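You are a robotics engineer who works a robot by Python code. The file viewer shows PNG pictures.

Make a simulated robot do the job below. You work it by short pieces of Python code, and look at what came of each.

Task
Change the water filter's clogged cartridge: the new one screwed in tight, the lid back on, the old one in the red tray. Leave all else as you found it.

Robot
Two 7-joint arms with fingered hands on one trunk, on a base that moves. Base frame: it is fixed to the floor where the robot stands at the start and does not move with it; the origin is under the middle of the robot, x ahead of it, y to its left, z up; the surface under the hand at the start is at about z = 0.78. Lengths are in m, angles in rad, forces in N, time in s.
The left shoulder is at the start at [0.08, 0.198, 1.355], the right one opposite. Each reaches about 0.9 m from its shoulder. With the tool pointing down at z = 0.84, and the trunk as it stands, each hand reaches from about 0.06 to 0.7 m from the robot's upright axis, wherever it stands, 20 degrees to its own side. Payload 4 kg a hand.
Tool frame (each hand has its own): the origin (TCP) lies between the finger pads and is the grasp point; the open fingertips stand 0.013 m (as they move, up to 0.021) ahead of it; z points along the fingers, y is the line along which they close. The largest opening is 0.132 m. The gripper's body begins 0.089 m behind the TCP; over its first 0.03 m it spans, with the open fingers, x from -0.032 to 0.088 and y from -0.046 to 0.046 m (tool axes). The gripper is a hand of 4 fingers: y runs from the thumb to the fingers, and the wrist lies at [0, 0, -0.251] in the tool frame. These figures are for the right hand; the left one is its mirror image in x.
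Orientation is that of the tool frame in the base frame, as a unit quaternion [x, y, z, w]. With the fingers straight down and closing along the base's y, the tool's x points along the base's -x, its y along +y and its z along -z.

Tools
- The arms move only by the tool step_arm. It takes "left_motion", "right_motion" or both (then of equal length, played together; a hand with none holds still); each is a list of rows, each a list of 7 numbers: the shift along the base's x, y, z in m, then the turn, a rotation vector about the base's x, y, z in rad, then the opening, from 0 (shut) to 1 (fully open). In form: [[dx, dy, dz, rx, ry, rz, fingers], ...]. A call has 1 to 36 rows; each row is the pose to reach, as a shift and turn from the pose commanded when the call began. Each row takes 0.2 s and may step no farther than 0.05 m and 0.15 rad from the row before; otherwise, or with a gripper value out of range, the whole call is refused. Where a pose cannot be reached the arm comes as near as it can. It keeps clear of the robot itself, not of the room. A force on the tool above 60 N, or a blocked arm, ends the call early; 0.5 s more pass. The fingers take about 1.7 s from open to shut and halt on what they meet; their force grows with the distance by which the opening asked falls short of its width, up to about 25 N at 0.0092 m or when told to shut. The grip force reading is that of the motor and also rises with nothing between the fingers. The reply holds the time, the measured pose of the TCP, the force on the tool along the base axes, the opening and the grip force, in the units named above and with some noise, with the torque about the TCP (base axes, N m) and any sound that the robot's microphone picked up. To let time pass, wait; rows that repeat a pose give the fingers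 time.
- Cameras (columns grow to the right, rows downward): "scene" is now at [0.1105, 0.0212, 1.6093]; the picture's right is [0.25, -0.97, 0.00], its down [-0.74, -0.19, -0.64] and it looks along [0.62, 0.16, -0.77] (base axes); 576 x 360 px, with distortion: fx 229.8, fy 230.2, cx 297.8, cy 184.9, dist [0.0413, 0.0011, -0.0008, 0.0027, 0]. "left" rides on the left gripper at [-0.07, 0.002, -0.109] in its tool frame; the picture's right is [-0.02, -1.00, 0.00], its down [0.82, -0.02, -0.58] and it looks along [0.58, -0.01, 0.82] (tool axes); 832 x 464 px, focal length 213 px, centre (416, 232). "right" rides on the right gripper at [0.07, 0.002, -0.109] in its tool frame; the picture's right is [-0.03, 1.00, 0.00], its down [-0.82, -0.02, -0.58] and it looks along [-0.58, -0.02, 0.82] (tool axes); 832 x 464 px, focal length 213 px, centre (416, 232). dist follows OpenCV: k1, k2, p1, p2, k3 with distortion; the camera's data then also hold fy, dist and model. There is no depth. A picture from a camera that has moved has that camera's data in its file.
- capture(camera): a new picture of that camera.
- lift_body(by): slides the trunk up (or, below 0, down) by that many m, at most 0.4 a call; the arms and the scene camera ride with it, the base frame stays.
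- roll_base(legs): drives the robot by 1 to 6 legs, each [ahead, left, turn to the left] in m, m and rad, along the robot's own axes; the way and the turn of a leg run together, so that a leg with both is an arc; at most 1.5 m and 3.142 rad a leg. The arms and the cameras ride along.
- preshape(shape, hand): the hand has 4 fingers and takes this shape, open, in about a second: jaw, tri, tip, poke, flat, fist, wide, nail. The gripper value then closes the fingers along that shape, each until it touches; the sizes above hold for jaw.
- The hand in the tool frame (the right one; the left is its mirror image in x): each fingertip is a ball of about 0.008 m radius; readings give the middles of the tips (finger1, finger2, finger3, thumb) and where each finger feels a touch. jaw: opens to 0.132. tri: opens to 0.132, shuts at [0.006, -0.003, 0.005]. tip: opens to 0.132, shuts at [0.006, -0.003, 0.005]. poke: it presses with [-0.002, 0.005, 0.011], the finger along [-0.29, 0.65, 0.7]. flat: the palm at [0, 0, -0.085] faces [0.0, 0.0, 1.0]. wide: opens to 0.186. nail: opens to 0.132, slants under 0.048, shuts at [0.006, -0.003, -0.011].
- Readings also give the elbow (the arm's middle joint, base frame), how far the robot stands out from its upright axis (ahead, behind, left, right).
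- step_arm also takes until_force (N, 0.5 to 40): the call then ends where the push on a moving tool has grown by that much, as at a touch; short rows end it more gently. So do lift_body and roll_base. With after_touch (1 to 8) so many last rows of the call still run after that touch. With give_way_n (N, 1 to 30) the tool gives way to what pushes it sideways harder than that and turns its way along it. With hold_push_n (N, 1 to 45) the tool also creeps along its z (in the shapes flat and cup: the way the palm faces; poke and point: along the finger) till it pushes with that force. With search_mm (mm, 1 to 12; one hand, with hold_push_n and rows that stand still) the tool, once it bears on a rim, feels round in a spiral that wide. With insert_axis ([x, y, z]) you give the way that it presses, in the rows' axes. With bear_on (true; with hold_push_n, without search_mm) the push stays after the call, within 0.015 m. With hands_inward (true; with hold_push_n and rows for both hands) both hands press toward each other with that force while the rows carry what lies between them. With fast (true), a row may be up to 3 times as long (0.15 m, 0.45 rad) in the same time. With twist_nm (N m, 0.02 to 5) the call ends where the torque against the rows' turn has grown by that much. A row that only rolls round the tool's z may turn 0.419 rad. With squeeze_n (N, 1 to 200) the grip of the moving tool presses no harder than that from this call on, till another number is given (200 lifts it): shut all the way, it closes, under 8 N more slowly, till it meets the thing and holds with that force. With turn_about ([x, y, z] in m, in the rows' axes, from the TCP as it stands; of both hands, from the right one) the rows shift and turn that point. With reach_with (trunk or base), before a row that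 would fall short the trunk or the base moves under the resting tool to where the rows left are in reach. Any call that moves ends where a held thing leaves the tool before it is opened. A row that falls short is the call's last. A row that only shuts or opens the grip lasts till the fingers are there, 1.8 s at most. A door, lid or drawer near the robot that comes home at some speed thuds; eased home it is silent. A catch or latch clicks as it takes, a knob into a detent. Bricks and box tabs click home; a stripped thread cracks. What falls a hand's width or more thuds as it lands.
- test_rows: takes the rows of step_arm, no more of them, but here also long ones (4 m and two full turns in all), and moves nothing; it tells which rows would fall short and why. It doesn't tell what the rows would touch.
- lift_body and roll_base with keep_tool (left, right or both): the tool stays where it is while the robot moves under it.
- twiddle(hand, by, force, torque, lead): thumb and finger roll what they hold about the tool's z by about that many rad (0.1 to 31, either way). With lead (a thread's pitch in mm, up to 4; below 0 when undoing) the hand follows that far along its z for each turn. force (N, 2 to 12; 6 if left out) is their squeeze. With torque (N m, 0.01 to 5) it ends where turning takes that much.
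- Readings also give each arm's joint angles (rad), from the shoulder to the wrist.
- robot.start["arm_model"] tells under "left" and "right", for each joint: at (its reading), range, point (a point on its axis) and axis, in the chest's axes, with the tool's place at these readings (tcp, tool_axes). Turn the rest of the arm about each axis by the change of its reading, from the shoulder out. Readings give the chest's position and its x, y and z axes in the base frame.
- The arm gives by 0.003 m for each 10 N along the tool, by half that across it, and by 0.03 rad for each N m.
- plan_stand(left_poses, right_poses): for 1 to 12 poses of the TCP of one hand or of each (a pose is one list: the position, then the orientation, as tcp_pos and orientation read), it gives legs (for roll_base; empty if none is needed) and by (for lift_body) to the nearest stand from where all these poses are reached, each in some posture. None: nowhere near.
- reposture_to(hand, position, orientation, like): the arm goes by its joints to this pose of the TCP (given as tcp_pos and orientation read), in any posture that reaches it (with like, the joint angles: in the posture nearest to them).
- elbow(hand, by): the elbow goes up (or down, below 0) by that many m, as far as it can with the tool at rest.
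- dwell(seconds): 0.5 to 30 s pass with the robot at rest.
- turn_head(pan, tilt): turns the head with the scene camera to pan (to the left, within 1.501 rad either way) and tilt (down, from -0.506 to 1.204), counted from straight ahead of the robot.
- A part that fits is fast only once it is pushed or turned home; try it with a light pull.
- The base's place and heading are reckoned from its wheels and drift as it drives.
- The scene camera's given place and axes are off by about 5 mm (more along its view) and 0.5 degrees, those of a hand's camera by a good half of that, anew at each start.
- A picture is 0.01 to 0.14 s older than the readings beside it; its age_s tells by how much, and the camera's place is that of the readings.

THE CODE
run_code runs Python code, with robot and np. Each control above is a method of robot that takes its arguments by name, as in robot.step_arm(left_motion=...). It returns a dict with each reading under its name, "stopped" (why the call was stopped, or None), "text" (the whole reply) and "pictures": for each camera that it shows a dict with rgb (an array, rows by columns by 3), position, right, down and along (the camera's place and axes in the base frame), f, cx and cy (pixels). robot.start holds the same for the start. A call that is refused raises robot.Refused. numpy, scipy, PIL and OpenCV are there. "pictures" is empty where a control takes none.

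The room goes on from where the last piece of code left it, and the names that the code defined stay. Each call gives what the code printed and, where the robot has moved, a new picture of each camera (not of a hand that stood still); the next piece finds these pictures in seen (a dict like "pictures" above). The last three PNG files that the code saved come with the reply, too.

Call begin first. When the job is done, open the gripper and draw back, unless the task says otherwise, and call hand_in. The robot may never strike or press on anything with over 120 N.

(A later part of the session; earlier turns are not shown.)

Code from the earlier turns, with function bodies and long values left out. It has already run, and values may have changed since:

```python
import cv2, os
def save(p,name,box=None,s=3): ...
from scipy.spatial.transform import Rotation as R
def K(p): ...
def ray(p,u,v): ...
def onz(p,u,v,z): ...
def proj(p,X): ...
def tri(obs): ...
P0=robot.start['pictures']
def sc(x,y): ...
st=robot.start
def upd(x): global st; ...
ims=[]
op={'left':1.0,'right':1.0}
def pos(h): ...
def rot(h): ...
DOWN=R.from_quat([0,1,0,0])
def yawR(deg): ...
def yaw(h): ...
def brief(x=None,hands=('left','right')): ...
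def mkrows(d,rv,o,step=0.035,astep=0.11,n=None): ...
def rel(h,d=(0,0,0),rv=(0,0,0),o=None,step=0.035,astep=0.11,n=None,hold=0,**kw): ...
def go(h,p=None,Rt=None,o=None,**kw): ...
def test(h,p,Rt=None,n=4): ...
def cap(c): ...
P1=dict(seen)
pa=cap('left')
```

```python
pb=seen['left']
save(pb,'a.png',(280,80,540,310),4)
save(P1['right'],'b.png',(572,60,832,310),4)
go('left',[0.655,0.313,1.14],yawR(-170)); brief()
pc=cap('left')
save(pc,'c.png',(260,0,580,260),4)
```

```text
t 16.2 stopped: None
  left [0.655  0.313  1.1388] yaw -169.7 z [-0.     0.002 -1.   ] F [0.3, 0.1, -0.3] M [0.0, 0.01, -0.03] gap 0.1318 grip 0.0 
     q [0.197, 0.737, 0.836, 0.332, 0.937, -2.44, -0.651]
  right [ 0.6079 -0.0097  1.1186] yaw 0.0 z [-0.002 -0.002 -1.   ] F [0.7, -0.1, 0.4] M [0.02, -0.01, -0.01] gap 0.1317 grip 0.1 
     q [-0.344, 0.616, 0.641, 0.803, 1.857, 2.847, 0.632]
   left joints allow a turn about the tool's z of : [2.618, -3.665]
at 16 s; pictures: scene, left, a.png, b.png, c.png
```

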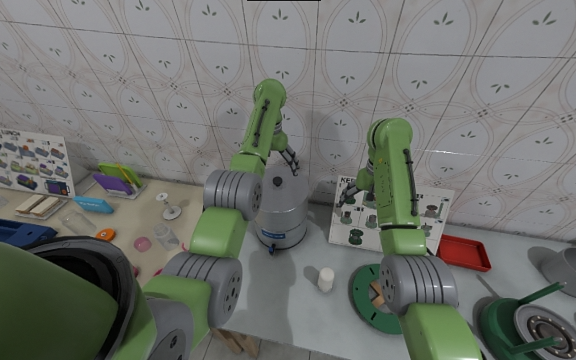

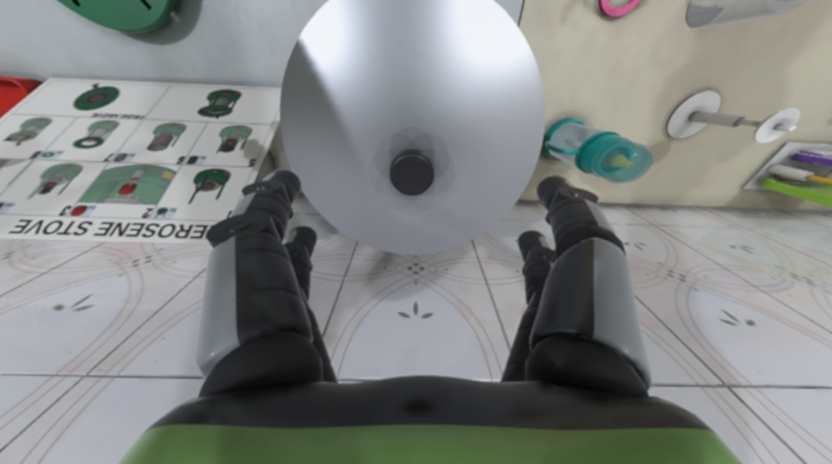

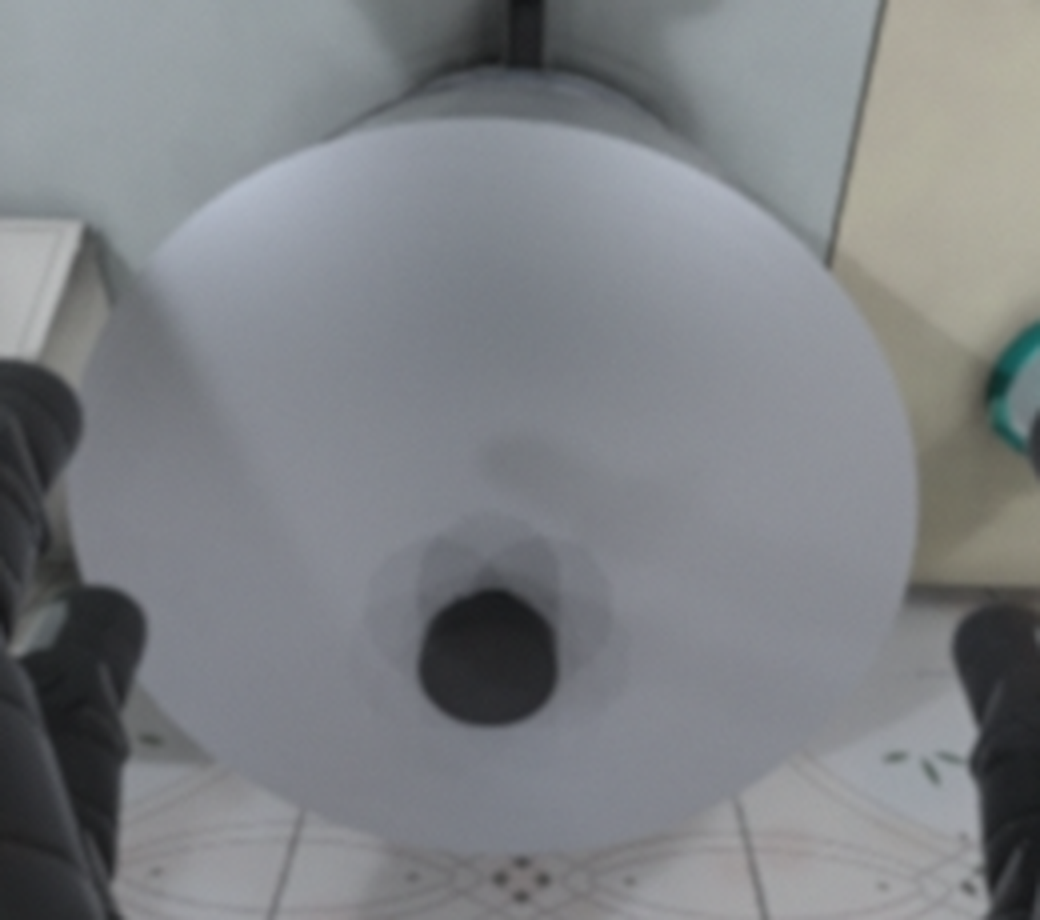

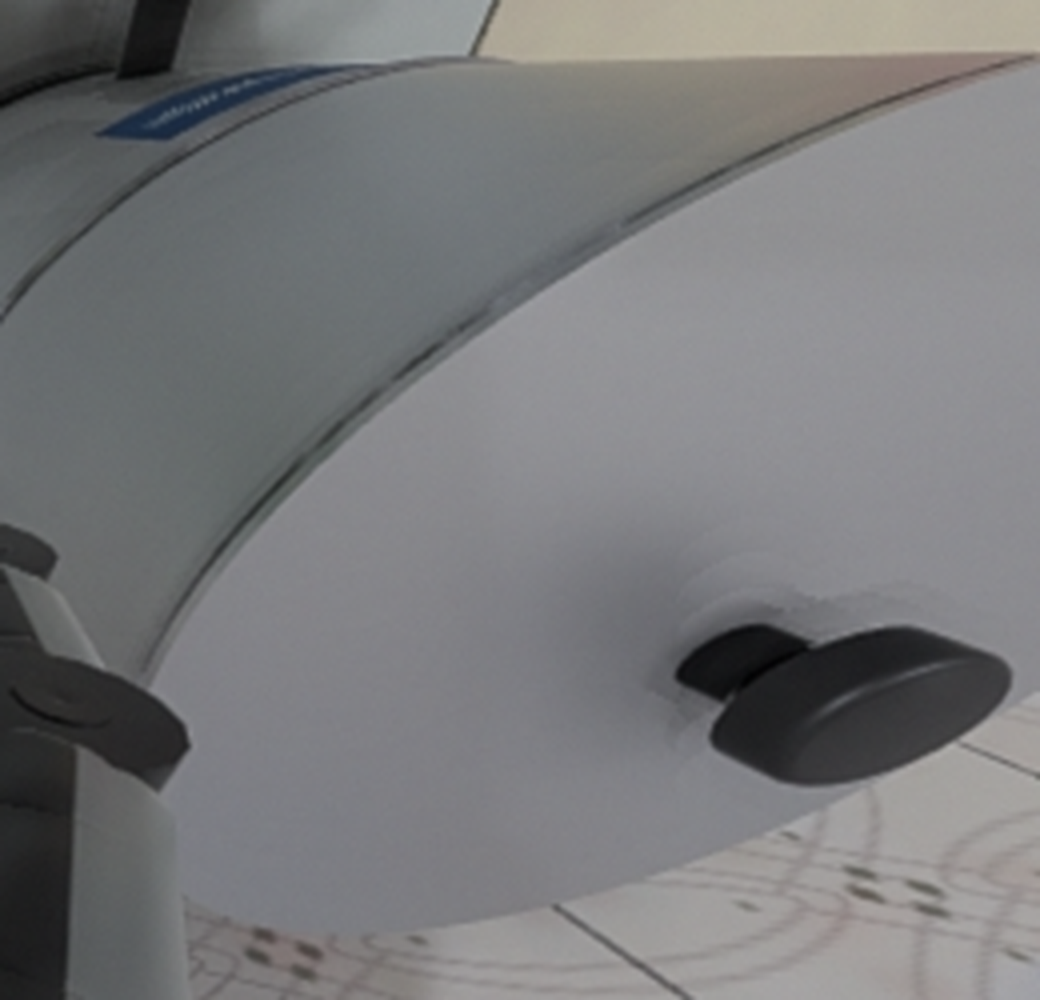

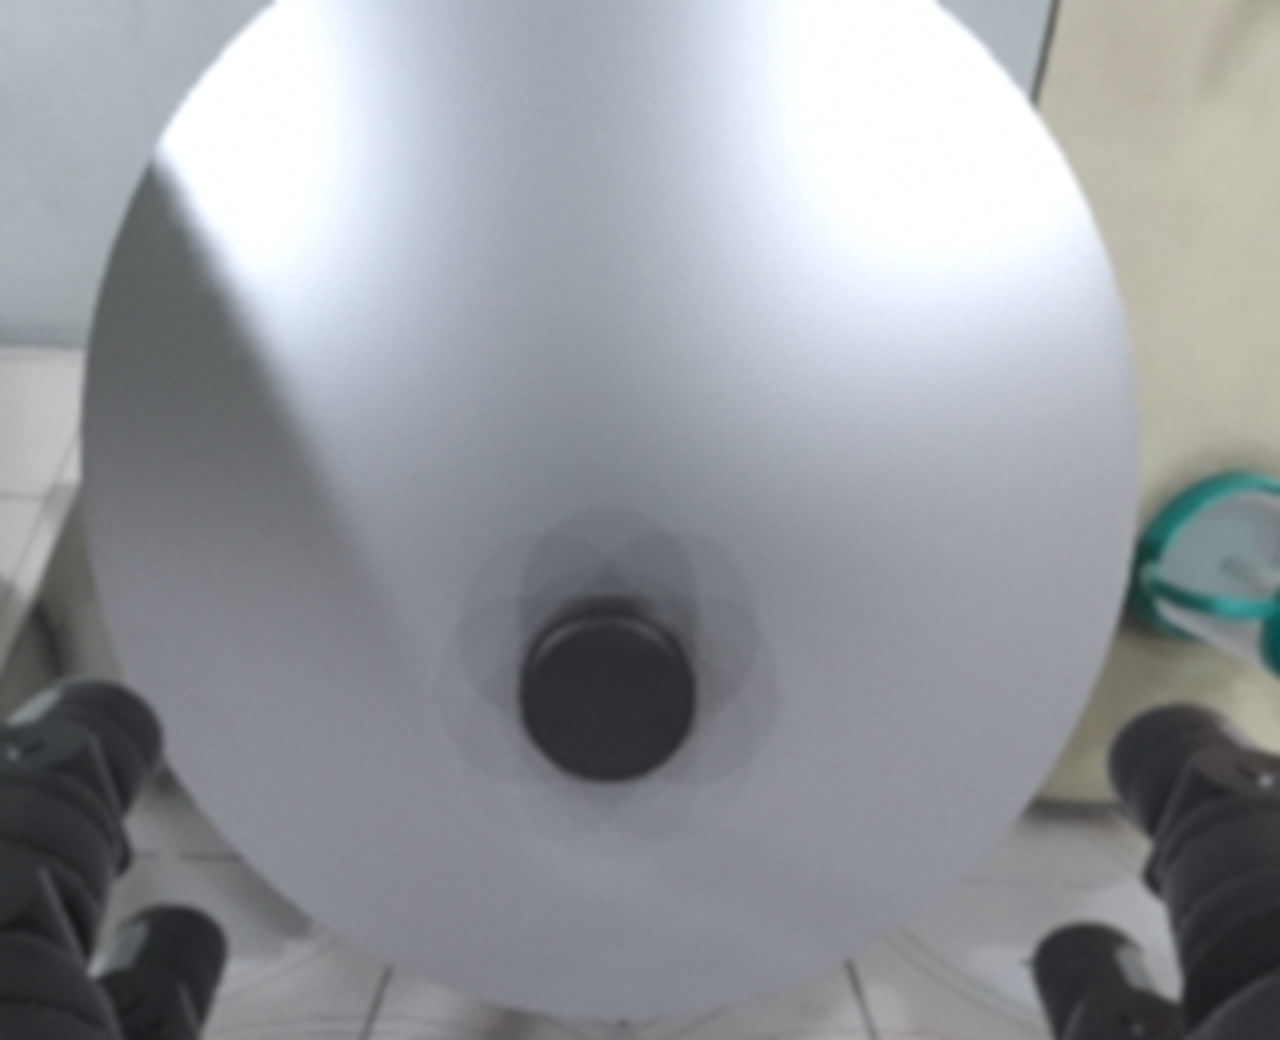

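```python
from scipy.optimize import least_squares
def cv(box,s):
    return lambda x,y:(box[0]+(x+0.5)/s-0.5,box[1]+(y+0.5)/s-0.5)
def fitcircle(views,x0,fixz=None):
    def res(x):
        out=[]
        z=x[3] if fixz is None else fixz
        for p,pts in views:
            for u,v in pts:
                X=onz(p,u,v,z); o,r_=ray(p,u,v)
                out.append((np.hypot(X[0]-x[0],X[1]-x[1])-x[2]))
        return out
    s_=least_squares(res,x0); return s_.x,np.array(s_.fun)
A=cv((280,80),4);B=cv((572,60),4);C=cv((260,0),4)
print('knob top',tri([(pb,*A(488,668)),(P1['right'],*B(900,722)),(pc,*C(608,700))]))
print('stem base',tri([(P1['right'],*B(745,668)),(pc,*C(608,610))]))
rim=[(pb,[A(*q) for q in [(470,118),(330,140),(150,258),(70,500),(300,805),(500,853),(740,790),(905,600),(917,480),(830,268),(680,155)]]),
(pc,[C(*q) for q in [(275,0),(157,145),(82,420),(120,660),(310,918),(600,1016),(850,957),(1030,810),(1138,430),(1035,105),(940,0)]]),
(P1['right'],[B(*q) for q in [(160,660),(330,445),(630,235),(1030,68),(350,935),(560,902)]])]
print(fitcircle(rim,[0.66,0.31,0.11,1.03]))
print(fitcircle([(pc,[C(*q) for q in [(520,695),(608,782),(696,695),(608,615),(545,755),(670,755)]]),(P1['right'],[B(*q) for q in [(790,770),(1008,678),(900,675),(900,770)]])],[0.66,0.31,0.02,1.06]))
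```

```text
knob top (array([0.6509, 0.3075, 1.0835]), [np.float64(0.0016205947376459456), np.float64(0.0042249155605155915), np.float64(0.002694359717674114)])
stem base (array([0.6458, 0.3034, 1.0629]), [np.float64(0.009272321262754473), np.float64(0.009272321262754388)])
(array([0.6492, 0.3082, 0.1175, 1.0463]), array([ 0.    ,  0.0004,  0.0003, -0.0001, -0.0016, -0.001 , -0.0015,  0.0007, -0.0004,  0.0003,  0.001 ,  0.0009,  0.0004, -0.0007, -0.0012, -0.0011, -0.0028,
       -0.0019,  0.0013,  0.0002,  0.0015,  0.0015,  0.0039,  0.0023, -0.0026, -0.0063,  0.005 ,  0.0014]))
(array([0.6512, 0.3074, 0.0168, 1.0856]), array([-0.0001, -0.0029,  0.0023,  0.0032, -0.0026, -0.0009,  0.003 , -0.0046, -0.0013,  0.0039]))
at 16 s; pictures: none, as the robot has not moved
```

```python
upd(robot.lift_body(by=0.02)); brief()
def testpath(h,pts,Rt=None,n=3):
    rows=[];p0=pos(h);prev=p0
    rv=np.zeros(3) if Rt is None else (Rt*rot(h).inv()).as_rotvec()
    for p in pts:
        p=np.array(p)
        for i in range(n):
            q=prev+(p-prev)*(i+1)/n
            rows.append([*map(float,q-p0),*map(float,rv),op[h]])
        prev=p
    return robot.test_rows(**{h+'_motion':rows})['text']
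print(testpath('left',[[0.65,0.31,1.125],[0.40,0.27,1.125],[0.354,0.266,1.0],[0.354,0.266,0.82]]))
print(testpath('left',[[0.65,0.31,1.125],[0.48,0.48,1.125],[0.40,0.42,1.05],[0.354,0.266,0.95],[0.354,0.266,0.82]]))
print(testpath('left',[[0.65,0.31,1.125],[0.48,0.10,1.125],[0.42,0.15,1.05],[0.354,0.266,0.95],[0.354,0.266,0.82]]))
cal=[pb,pc]
for yw in (-80,10):
    go('left',[0.651,0.3075,1.15],yawR(yw)); cal.append(cap('left'))
brief()
save(cal[2],'a.png',(260,0,580,260),4);save(cal[3],'b.png',(260,0,580,260),4)
```

```text
t 17.1 stopped: None
  left [0.654  0.3138 1.1547] yaw -169.7 z [ 0.004  0.002 -1.   ] F [0.7, -0.2, 0.0] M [-0.03, 0.0, -0.01] gap 0.1318 grip 0.1 
     q [0.197, 0.74, 0.84, 0.328, 0.937, -2.44, -0.649]
  right [ 0.6061 -0.01    1.1358] yaw 0.0 z [-0.002 -0.002 -1.   ] F [-0.3, 0.1, 0.5] M [0.0, -0.05, 0.01] gap 0.1317 grip 0.1 
     q [-0.344, 0.62, 0.654, 0.784, 1.857, 2.848, 0.63]
   right hand out of reach, approached as far as the arm can : row 1
left hand would fall short: row 6, 7, 8, 9, 10 (row 6: joint 3, 6 at its end (1 is at the shoulder); short by 0.072 m and 0.0 rad; another posture of the arm reaches the last pose; with reach_with the robot looks for a place from which the rows are in reach)
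left fingertips at the last pose, as now bent (base frame): [[0.35, 0.189, 0.816], [0.386, 0.195, 0.816], [0.359, 0.341, 0.817], [0.324, 0.334, 0.816]]
every row is in reach
left fingertips at the last pose, as now bent (base frame): [[0.35, 0.189, 0.816], [0.386, 0.195, 0.816], [0.359, 0.341, 0.817], [0.324, 0.334, 0.816]]
every row is in reach
left fingertips at the last pose, as now bent (base frame): [[0.35, 0.189, 0.816], [0.386, 0.195, 0.816], [0.359, 0.341, 0.817], [0.324, 0.334, 0.816]]
t 24.1 stopped: None
  left [0.6514 0.3082 1.1504] yaw 10.1 z [-0.004 -0.    -1.   ] F [0.7, 0.0, -0.2] M [0.02, -0.02, 0.04] gap 0.1318 grip 0.0 
     q [0.19, 0.775, 1.028, 0.017, 0.836, -2.292, 2.395]
  right [ 0.6063 -0.0104  1.1357] yaw 0.0 z [-0.002 -0.002 -1.   ] F [0.9, 0.2, -0.2] M [0.0, -0.02, 0.01] gap 0.1317 grip 0.2 
     q [-0.344, 0.621, 0.749, 0.698, 1.819, 2.889, 0.592]
   left joints allow a turn about the tool's z of : [5.76, -0.524]
at 24 s; pictures: scene, right, left, a.png, b.png
```

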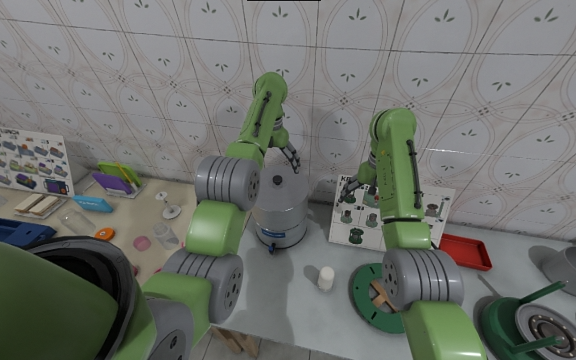

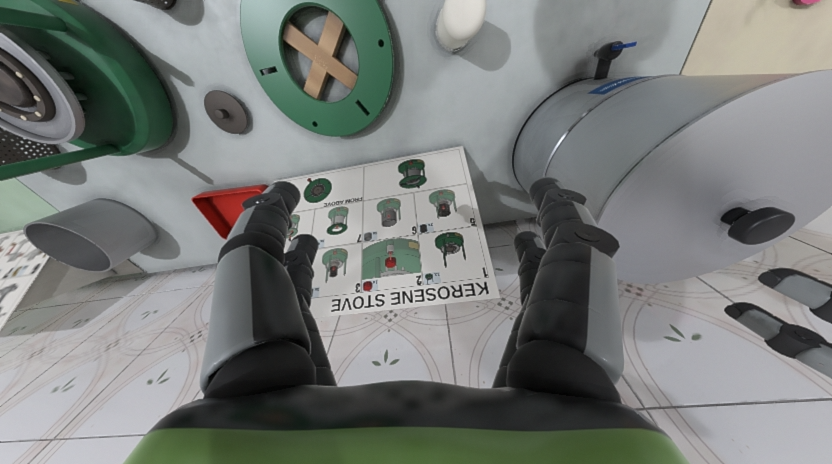

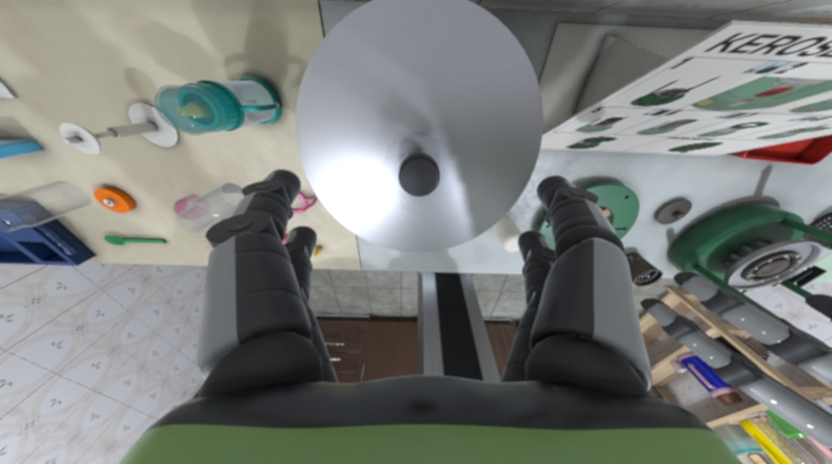

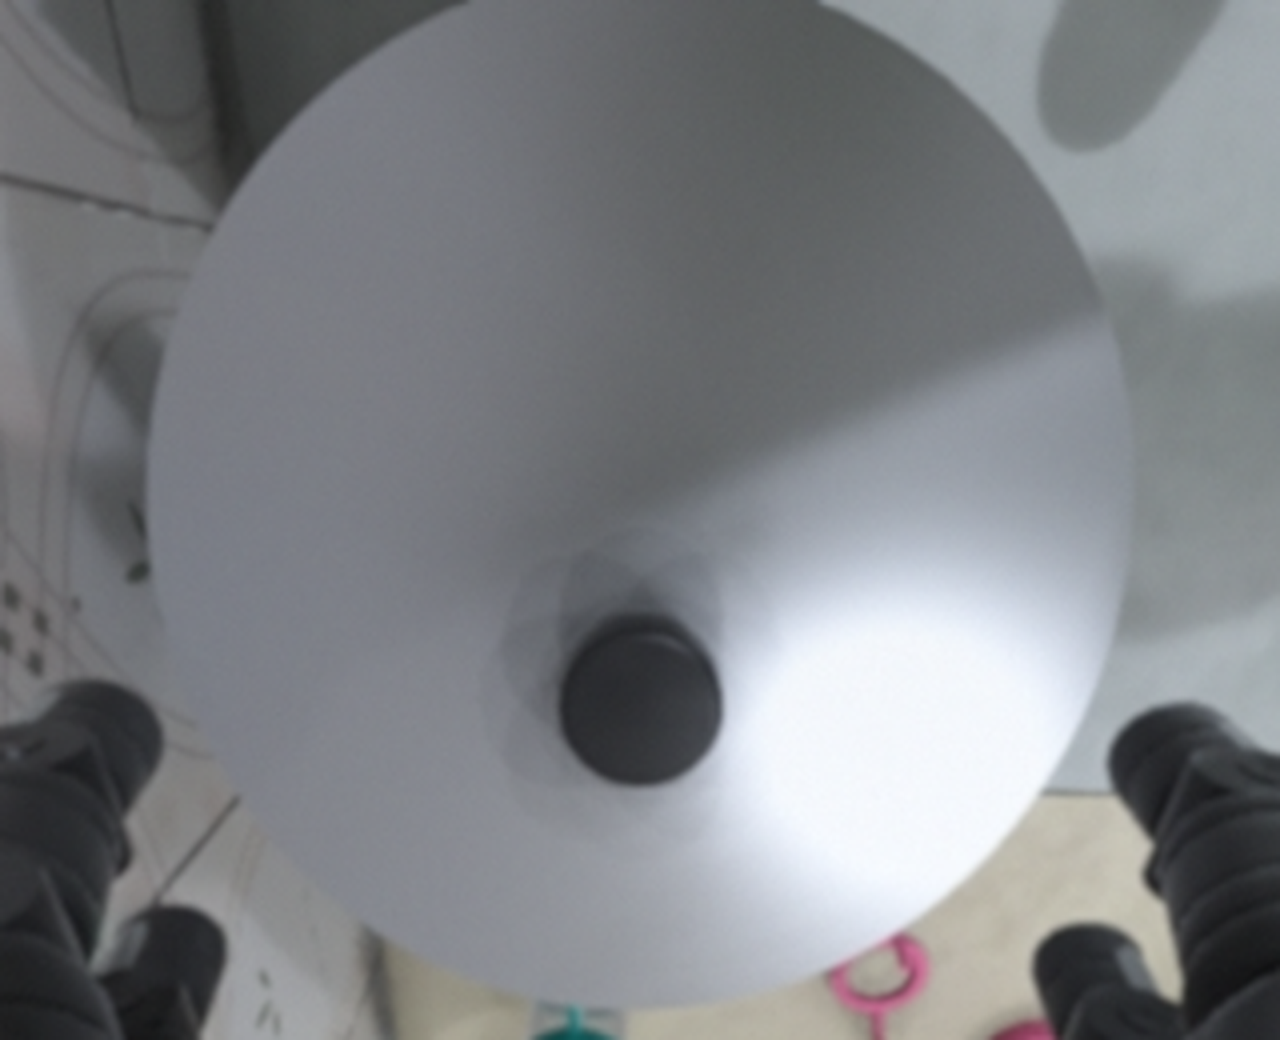

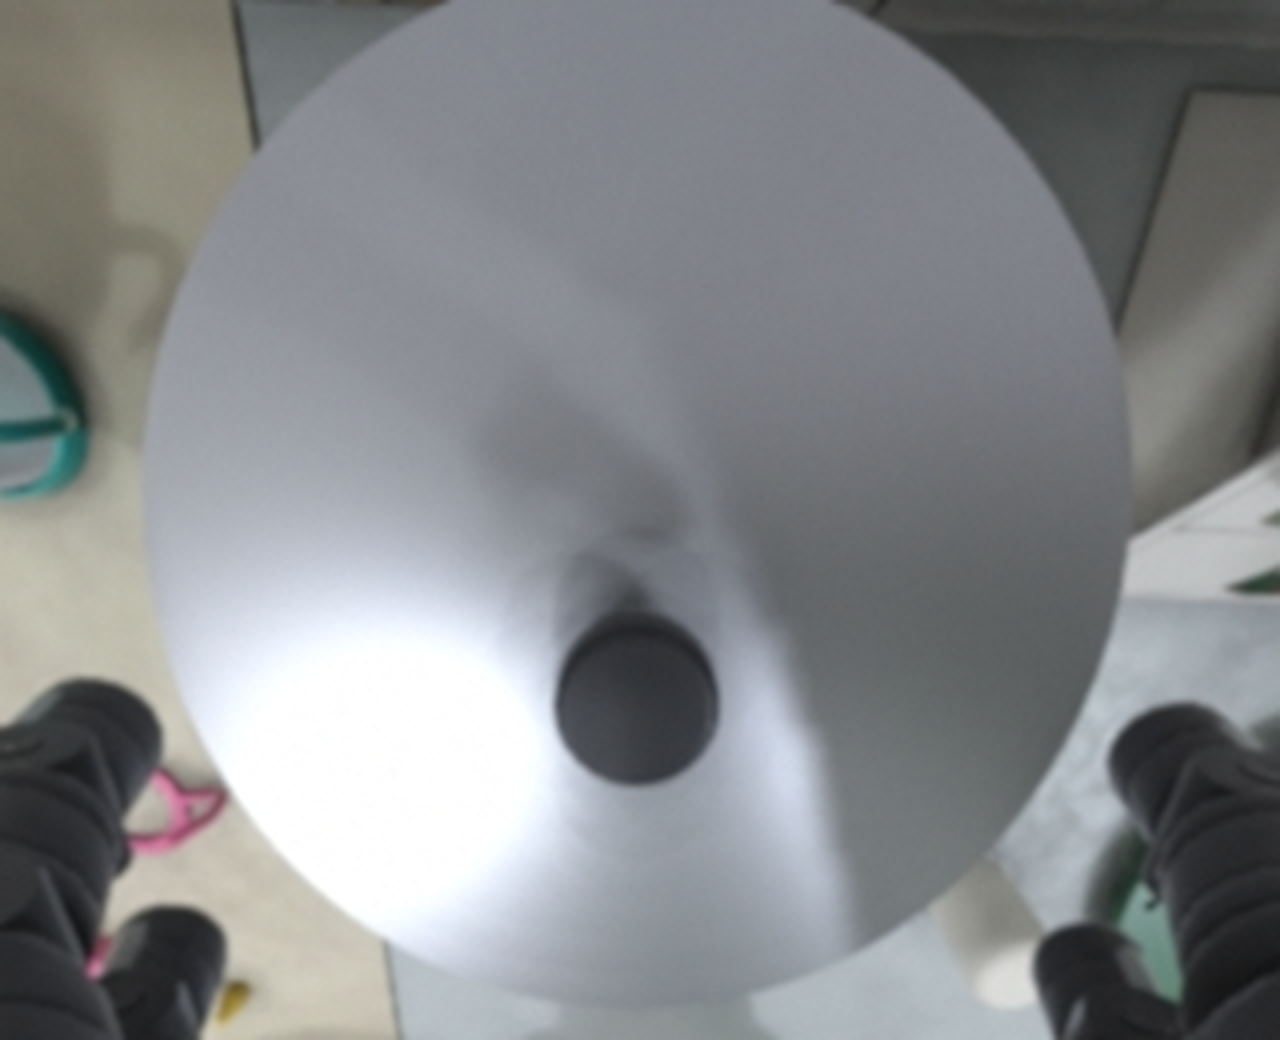

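```python
kn,e=tri([(pb,*A(488,668)),(pc,*C(608,700)),(cal[2],*C(641,709)),(cal[3],*C(637,709))]);print(kn,e)
rim2=rim[:2]+[(cal[2],[C(*q) for q in [(468,2),(213,228),(147,480),(240,795),(365,925),(640,1007),(890,935),(1045,792),(1133,470),(1102,310),(820,2)]]),(cal[3],[C(*q) for q in [(447,2),(257,152),(144,480),(228,795),(388,940),(640,1005),(930,905),(1128,545),(1117,335),(835,2)]])]
print(fitcircle(rim2,[0.66,0.31,0.11,1.03]))
go('left',[kn[0],kn[1],1.12],yawR(-80),o=0.5); brief()
print(st['left_fingertips'])
```

```text
[0.6515 0.3068 1.0774] [np.float64(0.0019661007402455755), np.float64(0.0019278203528501397), np.float64(0.0024369941810448133), np.float64(0.002224343116258166)]
(array([0.6514, 0.3071, 0.1213, 1.0387]), array([-0.0024, -0.0022, -0.0021, -0.0012,  0.0007,  0.0026,  0.0019,  0.0025,  0.0003, -0.0006, -0.0008,  0.0006, -0.0001, -0.0015, -0.002 , -0.0013, -0.002 ,
       -0.0002,  0.0034,  0.002 ,  0.0028,  0.0026,  0.0009, -0.0002, -0.0017, -0.0032, -0.0024, -0.0025,  0.0009,  0.0042,  0.0032,  0.0026,  0.0022,  0.0006,
       -0.0005, -0.0025, -0.0014, -0.0038, -0.0047, -0.0006,  0.0015,  0.0028,  0.0018]))
t 27.4 stopped: None
  left [0.6518 0.3075 1.1197] yaw -80.5 z [-0.001 -0.004 -1.   ] F [-0.7, 0.3, -0.3] M [0.02, -0.01, 0.0] gap 0.0661 grip 0.1 
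     q [0.188, 0.696, 0.852, 0.339, 0.923, -2.414, 0.899]
  right [ 0.6064 -0.0104  1.1357] yaw 0.0 z [-0.002 -0.002 -1.   ] F [0.6, -0.1, 0.1] M [0.01, 0.0, 0.02] gap 0.1317 grip 0.0 
     q [-0.344, 0.621, 0.749, 0.698, 1.819, 2.889, 0.592]
   left joints allow a turn about the tool's z of : [4.189, -2.094]
[[-0.0183, 0.0412, 0.005], [0.0171, 0.041, 0.0056], [0.0181, -0.0414, 0.0056], [-0.0184, -0.0404, 0.0052]]
at 27 s; pictures: scene, left
```

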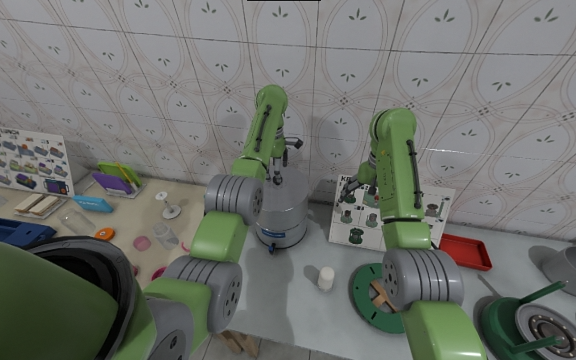

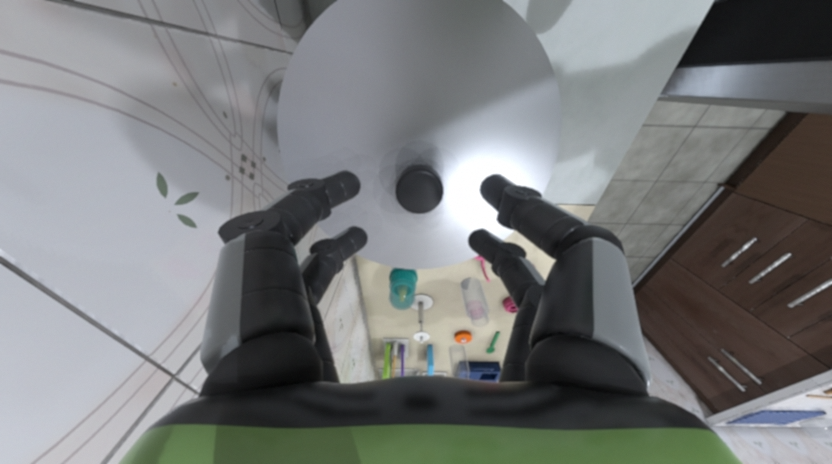

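```python
pd=seen['left']; ftd=np.array(st['left_fingertips'])
tipsw=pos('left')+rot('left').apply(ftd)
print(proj(pd,tipsw))
save(pd,'a.png',(300,140,540,280),5)
def corr(p,c):
    Rc=np.stack([p['right'],p['down'],p['along']],1)
    q=dict(p); q['position']=p['position']+Rc@c[:3]
    Rn=Rc@R.from_rotvec(c[3:6]).as_matrix()
    q['right'],q['down'],q['along']=Rn[:,0],Rn[:,1],Rn[:,2]
    return q
# SIFT matches between left views
Ls=[P0['left'],P1['left'],pa,pb,pc,cal[2],cal[3],pd]
mask=np.full((464,832),255,np.uint8); mask[165:,190:375]=0; mask[165:,460:660]=0; mask[365:,:]=0
sift=cv2.SIFT_create(contrastThreshold=0.02)
F=[sift.detectAndCompute(cv2.cvtColor(p['rgb'],cv2.COLOR_RGB2GRAY),mask) for p in Ls]
bf=cv2.BFMatcher();M=[]
for i in range(len(Ls)):
    for j in range(i+1,len(Ls)):
        n=0
        for m,m2 in bf.knnMatch(F[i][1],F[j][1],k=2):
            if m.distance<0.7*m2.distance:
                a=F[i][0][m.queryIdx].pt;b=F[j][0][m.trainIdx].pt
                X,e=tri([(Ls[i],*a),(Ls[j],*b)])
                dd=np.linalg.norm(X-Ls[i]['position'])
                if e[0]/dd<0.015 and (X-Ls[i]['position'])@Ls[i]['along']>0.05 and dd<3: M.append((i,j,a,b));n+=1
        if n: print(i,j,n,end=' | ')
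```

```text
[[347.5554 190.616 ]
 [356.4848 239.0036]
 [477.9571 242.6821]
 [488.6813 193.7463]]
0 1 101 | 0 2 2 | 0 5 2 | 0 6 19 | 0 7 2 | 1 2 8 | 1 5 2 | 1 6 10 | 1 7 2 | 2 3 3 | 2 5 24 | 2 7 22 | 3 4 188 | 3 5 2 | 3 7 4 | 4 5 5 | 4 6 1 | 4 7 4 | 5 6 2 | 5 7 53 |
at 27 s; pictures: a.png
```

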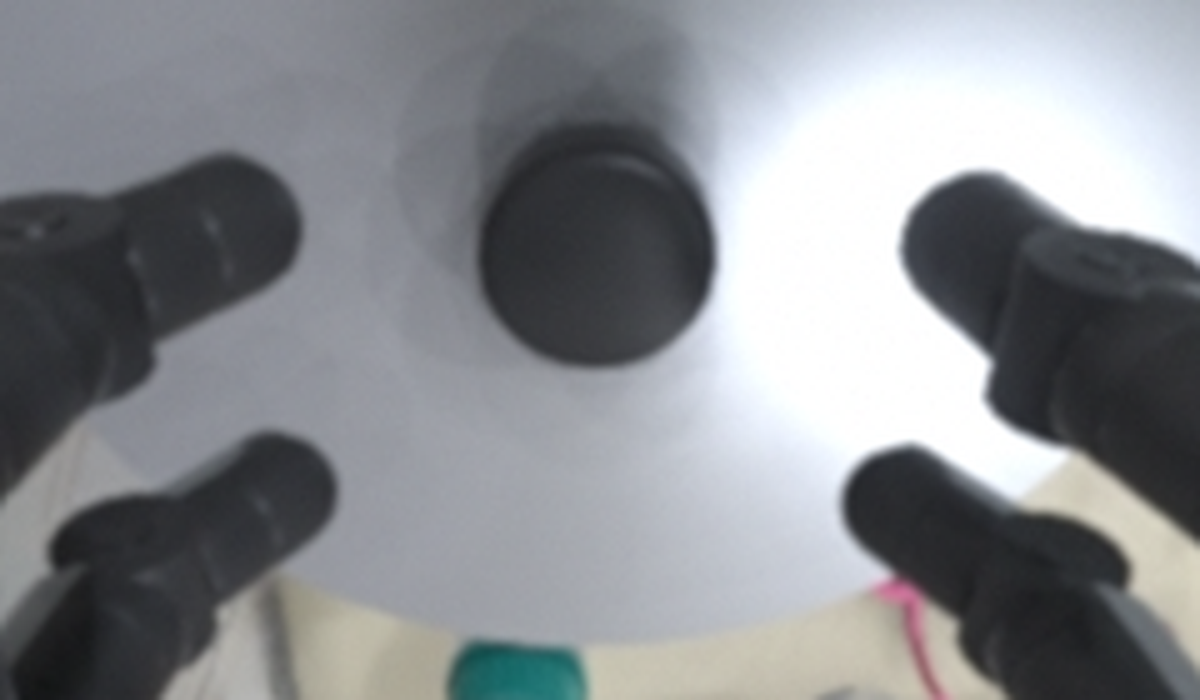

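```python
D=cv((300,140),5)
tipobs=[D(228,228),D(273,495),D(908,505),D(978,243)]
knobs=[(pb,A(488,668)),(pc,C(608,700)),(cal[2],C(641,709)),(cal[3],C(637,709)),(pd,D(597,257))]
def res(x,wt):
    c=x[:6];out=[]
    Lc=[corr(p,c) for p in Ls]
    for i,j,a,b in M:
        o1,r1=ray(Lc[i],*a);o2,r2=ray(Lc[j],*b)
        bl=o2-o1;n1=np.cross(bl,r1);n1/=np.linalg.norm(n1)
        out.append(213*(n1@r2)*0.4)
    for p,pts in rim2:
        q=corr(p,c)
        for u,v in pts:
            X=onz(q,u,v,x[9]); out.append((np.hypot(X[0]-x[6],X[1]-x[7])-x[8])/0.001)
    for p,uv in knobs:
        out+=list(proj(corr(p,c),[x[6],x[7],x[10]])[0]-uv)
    out+=list(((proj(corr(pd,c),tipsw)-np.array(tipobs))*wt).ravel())
    out+=list(c[:3]/0.004)+list(c[3:]/0.006)
    return np.array(out)
for wt in (0,0.7):
    s_=least_squares(res,[0,0,0,0,0,0,0.651,0.307,0.12,1.04,1.08],args=(wt,),loss='soft_l1',x_scale=0.003)
    print(wt,s_.x,s_.cost, (proj(corr(pd,s_.x[:6]),tipsw)-np.array(tipobs)).ravel())
    if wt==0: x0_=s_.x
x1_=s_.x
```

```text
0 [-0.0009  0.005   0.0022  0.003  -0.0019 -0.0078  0.6516  0.3071  0.1158  1.0491  1.0869] 40.53175068747111 [ 3.6151 -4.0159  3.1773 -6.832  -0.4932 -4.0386 -2.8023 -2.6686]
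0.7 [-0.0006  0.002   0.0069  0.0038 -0.0033 -0.0071  0.6516  0.3072  0.1157  1.0437  1.0815] 42.87460145071832 [ 0.4779 -0.3461  0.8781 -1.9986  1.4133  0.8143 -0.1812  0.9856]
at 27 s; pictures: none, as the robot has not moved
```

```python
cL=x1_[:6].copy()
def capL(): return corr(cap('left'),cL)
FC=np.array([0.6516,0.3072])
go('left',[*FC,1.079],yawR(-80),until_force=4); brief(hands=['left'])
rel('left',o=0.0,hold=2,squeeze_n=20); brief(hands=['left']); print(st['text'])
```

```text
t 29.4 stopped: None
  left [0.6498 0.3059 1.0796] yaw -79.8 z [-0.001  0.006 -1.   ] F [0.4, 0.1, 0.0] M [0.0, 0.03, 0.04] gap 0.0661 grip 0.2 
     q [0.185, 0.644, 0.791, 0.4, 0.845, -2.316, 0.843]
   left joints allow a turn about the tool's z of : [4.189, -2.269]
t 32.9 stopped: None
  left [0.6507 0.3069 1.0809] yaw -79.8 z [-0.001  0.006 -1.   ] F [1.3, 1.2, 0.1] M [0.05, -0.04, -0.01] gap 0.0126 grip 20.2 
     q [0.185, 0.637, 0.799, 0.401, 0.848, -2.32, 0.845]
   left_mean force : [-0.07, -0.03, 0.16]
   left_touch : [[-0.0149, 0.0098, 0.0047], [0.0145, 0.0084, 0.003], [0.0146, -0.0101, 0.0048], [-0.0168, -0.01, 0.0044]]
   right_mean force : [-0.07, 0.0, -0.03]
   left joints allow a turn about the tool's z of : [4.189, -2.269]
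time: 32.9
left_tcp_pos: [0.6507, 0.3069, 1.0809]
left_orientation: [0.641, 0.767, 0.002, -0.002]
left_wrist_force: [1.3, 1.2, 0.1]
left_mean force: [-0.07, -0.03, 0.16]
left_moment: [0.05, -0.04, -0.01]
left_finger_gap: 0.0126
left_grip_force: 20.2
left_shape: jaw
left_fingertips: [[-0.0191, 0.0127, 0.0049], [0.0178, 0.0103, 0.0031], [0.0176, -0.0117, 0.0037], [-0.0198, -0.0115, 0.0039]]
left_touch: [[-0.0149, 0.0098, 0.0047], [0.0145, 0.0084, 0.003], [0.0146, -0.0101, 0.0048], [-0.0168, -0.01, 0.0044]]
left_joint angles: [0.185, 0.637, 0.799, 0.401, 0.848, -2.32, 0.845]
left_elbow: [0.346, 0.248, 1.2884]
right_tcp_pos: [0.6067, -0.01, 1.136]
right_orientation: [0.0, 1.0, -0.001, -0.001]
right_wrist_force: [-0.6, -0.2, -0.3]
right_mean force: [-0.07, 0.0, -0.03]
right_moment: [0.0, -0.02, 0.02]
right_finger_gap: 0.1317
right_grip_force: 0.0
right_shape: jaw
right_fingertips: [[0.0178, 0.0737, 0.005], [-0.0182, 0.0743, 0.0048], [-0.0176, -0.0739, 0.0049], [0.0178, -0.0735, 0.004]]
right_joint angles: [-0.344, 0.62, 0.749, 0.698, 1.819, 2.889, 0.592]
right_elbow: [0.3328, -0.1062, 1.2745]
left joints allow a turn about the tool's z of: [4.189, -2.269]
trunk travel left (down, up): [-0.82, 0.02]
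robot x, y, heading: [-0.0019, -0.0009, 0.0]
stands out: [0.71, 0.275, 0.366, 0.283]
chest position: [0.0044, 0.0023, 1.4106]
chest axes: [[1.0, 0.0, -0.004], [0.0, 1.0, -0.0012], [0.004, 0.0012, 1.0]]
head pan, tilt: [0.351, 0.801]
at 33 s; pictures: scene, left
```

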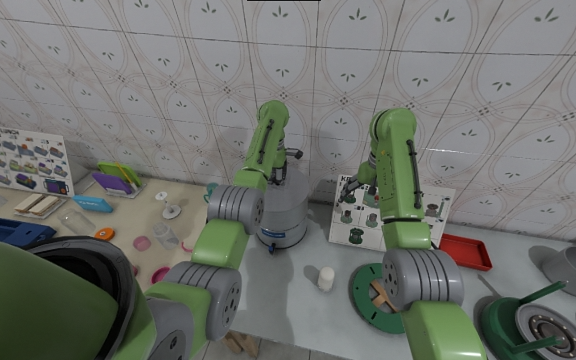

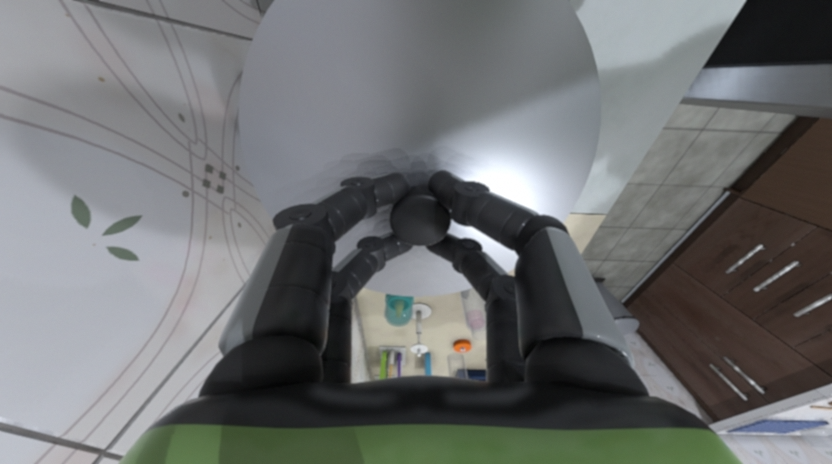

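```python
lid_grip=(pos('left').copy(),rot('left'))
rel('left',[0,0,0.012],n=4,hold=3,until_force=12); brief(hands=['left'])
save(cap('right'),'a.png',(500,30,832,330),3)
```

```text
t 34.4 stopped: None
  left [0.6503 0.3053 1.0917] yaw -79.8 z [-0.001  0.006 -1.   ] F [-0.1, 0.1, -3.0] M [-0.02, -0.04, -0.01] gap 0.0126 grip 19.7 
     q [0.185, 0.653, 0.822, 0.377, 0.866, -2.344, 0.864]
   left_mean force : [-0.22, 0.09, -2.17]
   left_touch : [[-0.0145, 0.01, 0.0055], [0.0143, 0.0081, 0.0038], [0.0135, -0.0103, 0.0047], [-0.0155, -0.0099, 0.0039]]
   right_mean force : [-0.27, -0.09, 0.02]
   left joints allow a turn about the tool's z of : [4.189, -2.269]
at 34 s; pictures: scene, left, a.png
```

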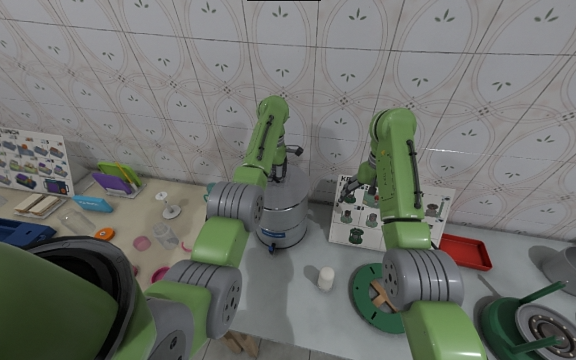

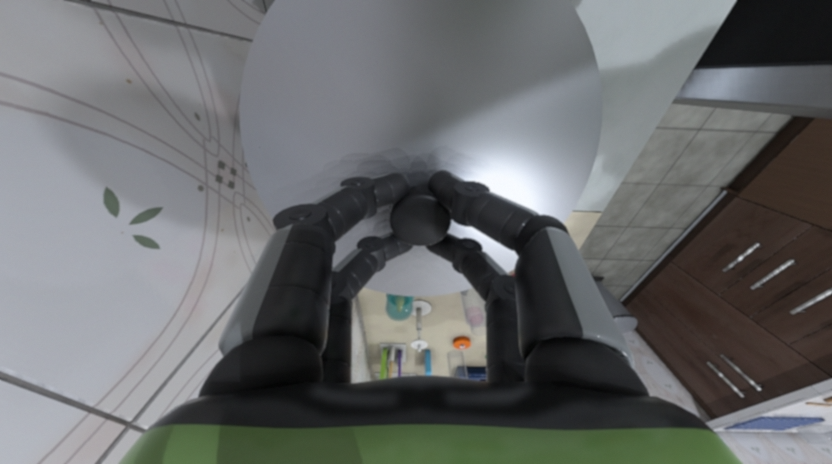

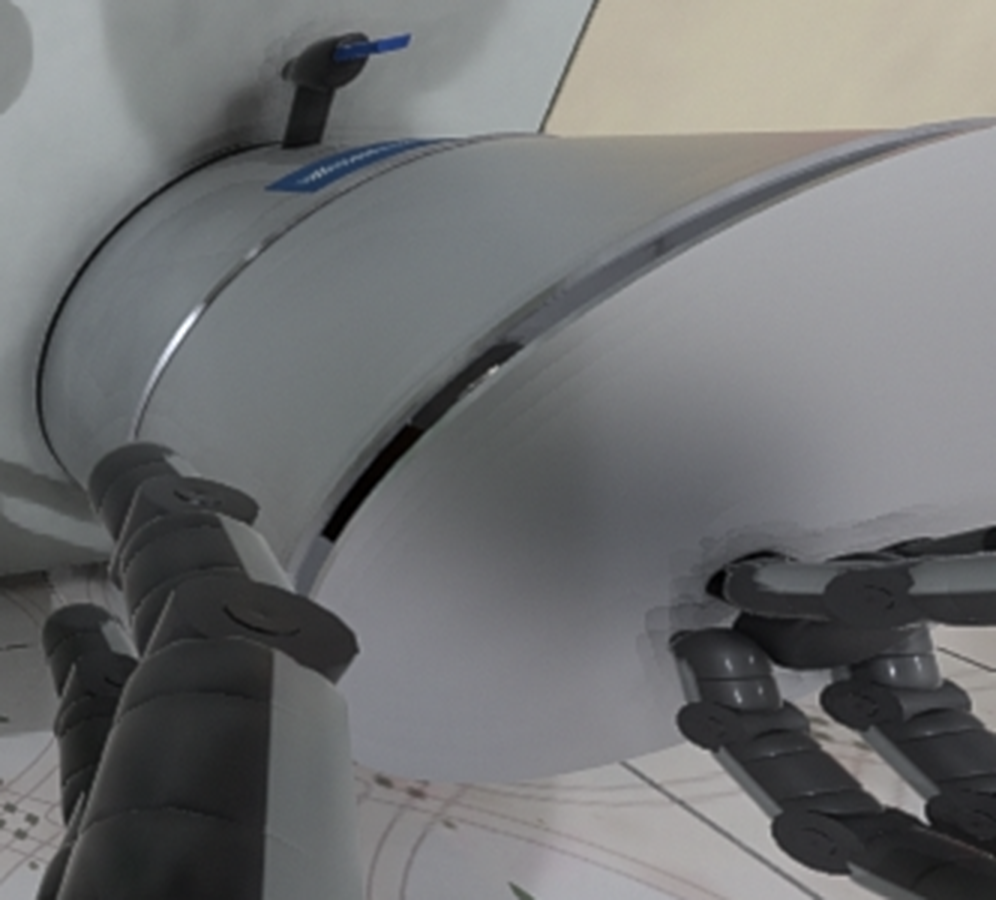

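```python
rel('left',[0,0,0.04],n=5,hold=2); brief(hands=['left'])
save(cap('right'),'a.png',(500,30,832,330),3)
print(testpath('left',[[0.47,0.48,1.13],[0.41,0.43,1.05],[0.354,0.266,0.93],[0.354,0.266,0.82]]))
```

```text
t 35.9 stopped: None
  left [0.651  0.3061 1.1324] yaw -79.8 z [-0.001  0.006 -1.   ] F [-0.3, -0.1, -2.1] M [0.0, 0.02, 0.01] gap 0.0126 grip 20.0 
     q [0.185, 0.705, 0.897, 0.291, 0.922, -2.424, 0.92]
   left_mean force : [-0.26, 0.05, -1.82]
   left_touch : [[-0.0145, 0.0106, 0.0047], [0.0144, 0.0082, 0.0049], [0.0141, -0.0105, 0.0051], [-0.0157, -0.0102, 0.0038]]
   right_mean force : [0.33, 0.14, -0.11]
   left joints allow a turn about the tool's z of : [4.189, -2.094]
every row is in reach
left fingertips at the last pose, as now bent (base frame): [[0.37, 0.25, 0.814], [0.361, 0.285, 0.815], [0.339, 0.281, 0.815], [0.346, 0.244, 0.815]]
at 36 s; pictures: scene, left, a.png
```

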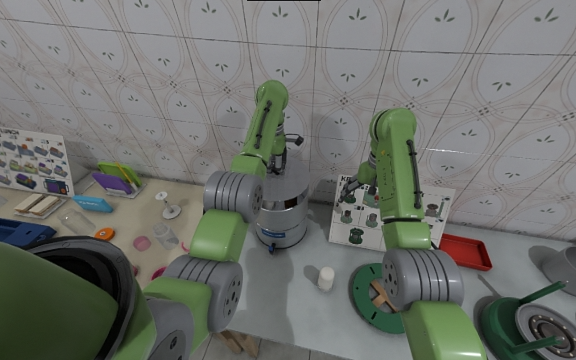

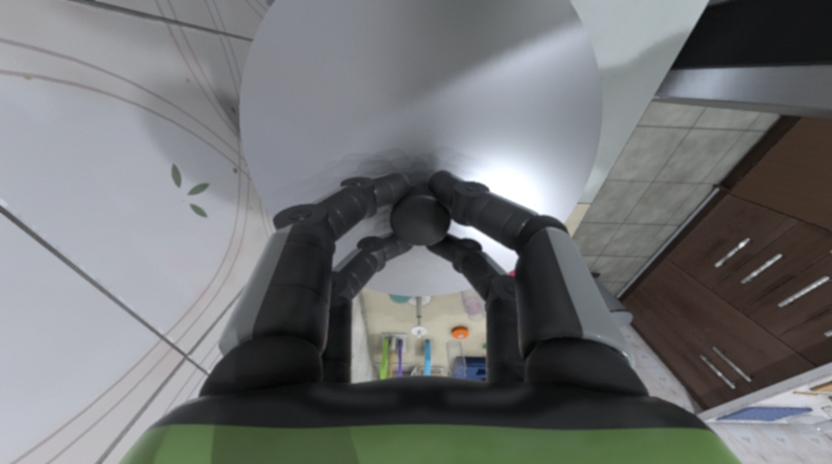

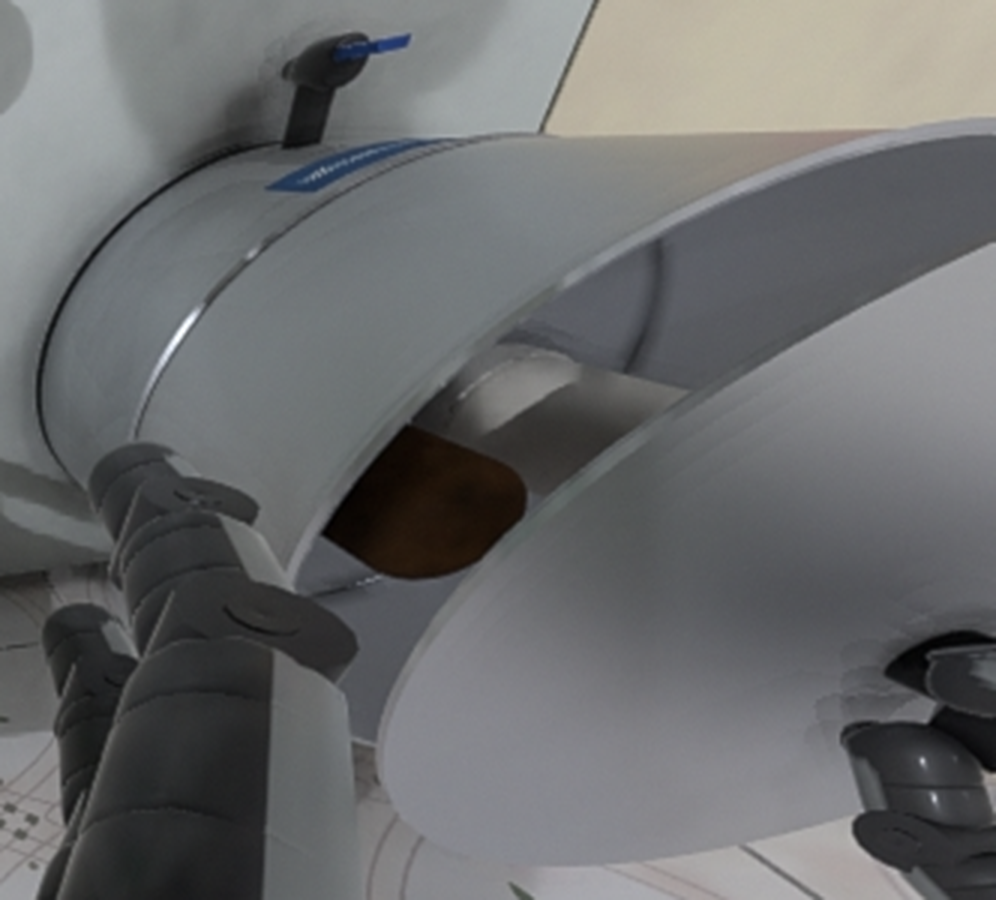

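```python
Rl=yawR(-80)
rel('left',[-0.03,0.03,0.0],n=4,until_force=3); brief(hands=['left'])
if not st['stopped']:
    go('left',[0.47,0.48,1.13],Rl,step=0.025)
    go('left',[0.41,0.43,1.05],Rl,step=0.025); brief(hands=['left'])
    go('left',[0.354,0.266,0.93],Rl,step=0.025); brief(hands=['left'])
save(cap('right'),'a.png',(500,0,832,330),3)
save(cap('scene'),'b.png',(180,120,400,340),4)
```

```text
t 38.0 stopped: None
  left [0.6213 0.3352 1.1306] yaw -79.8 z [-0.001  0.006 -1.   ] F [-0.1, -0.1, -2.8] M [-0.01, -0.03, -0.03] gap 0.0126 grip 20.0 
     q [0.246, 0.559, 1.066, 0.304, 0.97, -2.489, 0.906]
   left_touch : [[-0.0151, 0.0101, 0.0053], [0.0139, 0.0085, 0.004], [0.0135, -0.01, 0.0048], [-0.0155, -0.01, 0.0036]]
   left joints allow a turn about the tool's z of : [4.189, -2.094]
t 42.4 stopped: None
  left [0.4101 0.4291 1.048 ] yaw -79.9 z [-0.001 -0.007 -1.   ] F [-0.3, 0.2, -2.3] M [-0.03, -0.01, -0.01] gap 0.0127 grip 20.4 
     q [0.616, -0.403, 1.597, 0.737, 0.997, -2.506, 0.555]
   left_touch : [[-0.0147, 0.0106, 0.0049], [0.0145, 0.0069, 0.0046], [0.0143, -0.0101, 0.0036], [-0.0161, -0.0103, 0.0041]]
   left joints allow a turn about the tool's z of : [3.84, -2.443]
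t 44.2 stopped: stopped in row 6 (left hand): the arm was blocked (arm near the robot's body); the commanded pose is now the measured one
  left [0.3867 0.3606 0.9987] yaw -80.2 z [-0.001 -0.004 -1.   ] F [-0.5, 0.7, -3.2] M [0.01, 0.03, -0.02] gap 0.0127 grip 19.8 
     q [0.492, -0.714, 1.578, 0.986, 0.876, -2.347, 0.552]
   left_touch : [[-0.0155, 0.0102, 0.0049], [0.0133, 0.0069, 0.0041], [0.0141, -0.0092, 0.0044], [-0.016, -0.0106, 0.0042]]
   left joints allow a turn about the tool's z of : [3.84, -0.175]
   stops so far : 1
   stopped in row 6 (left hand) : the arm was blocked (arm near the robot's body); the commanded pose is now the measured one
at 44 s; pictures: scene, left, a.png, b.png
```

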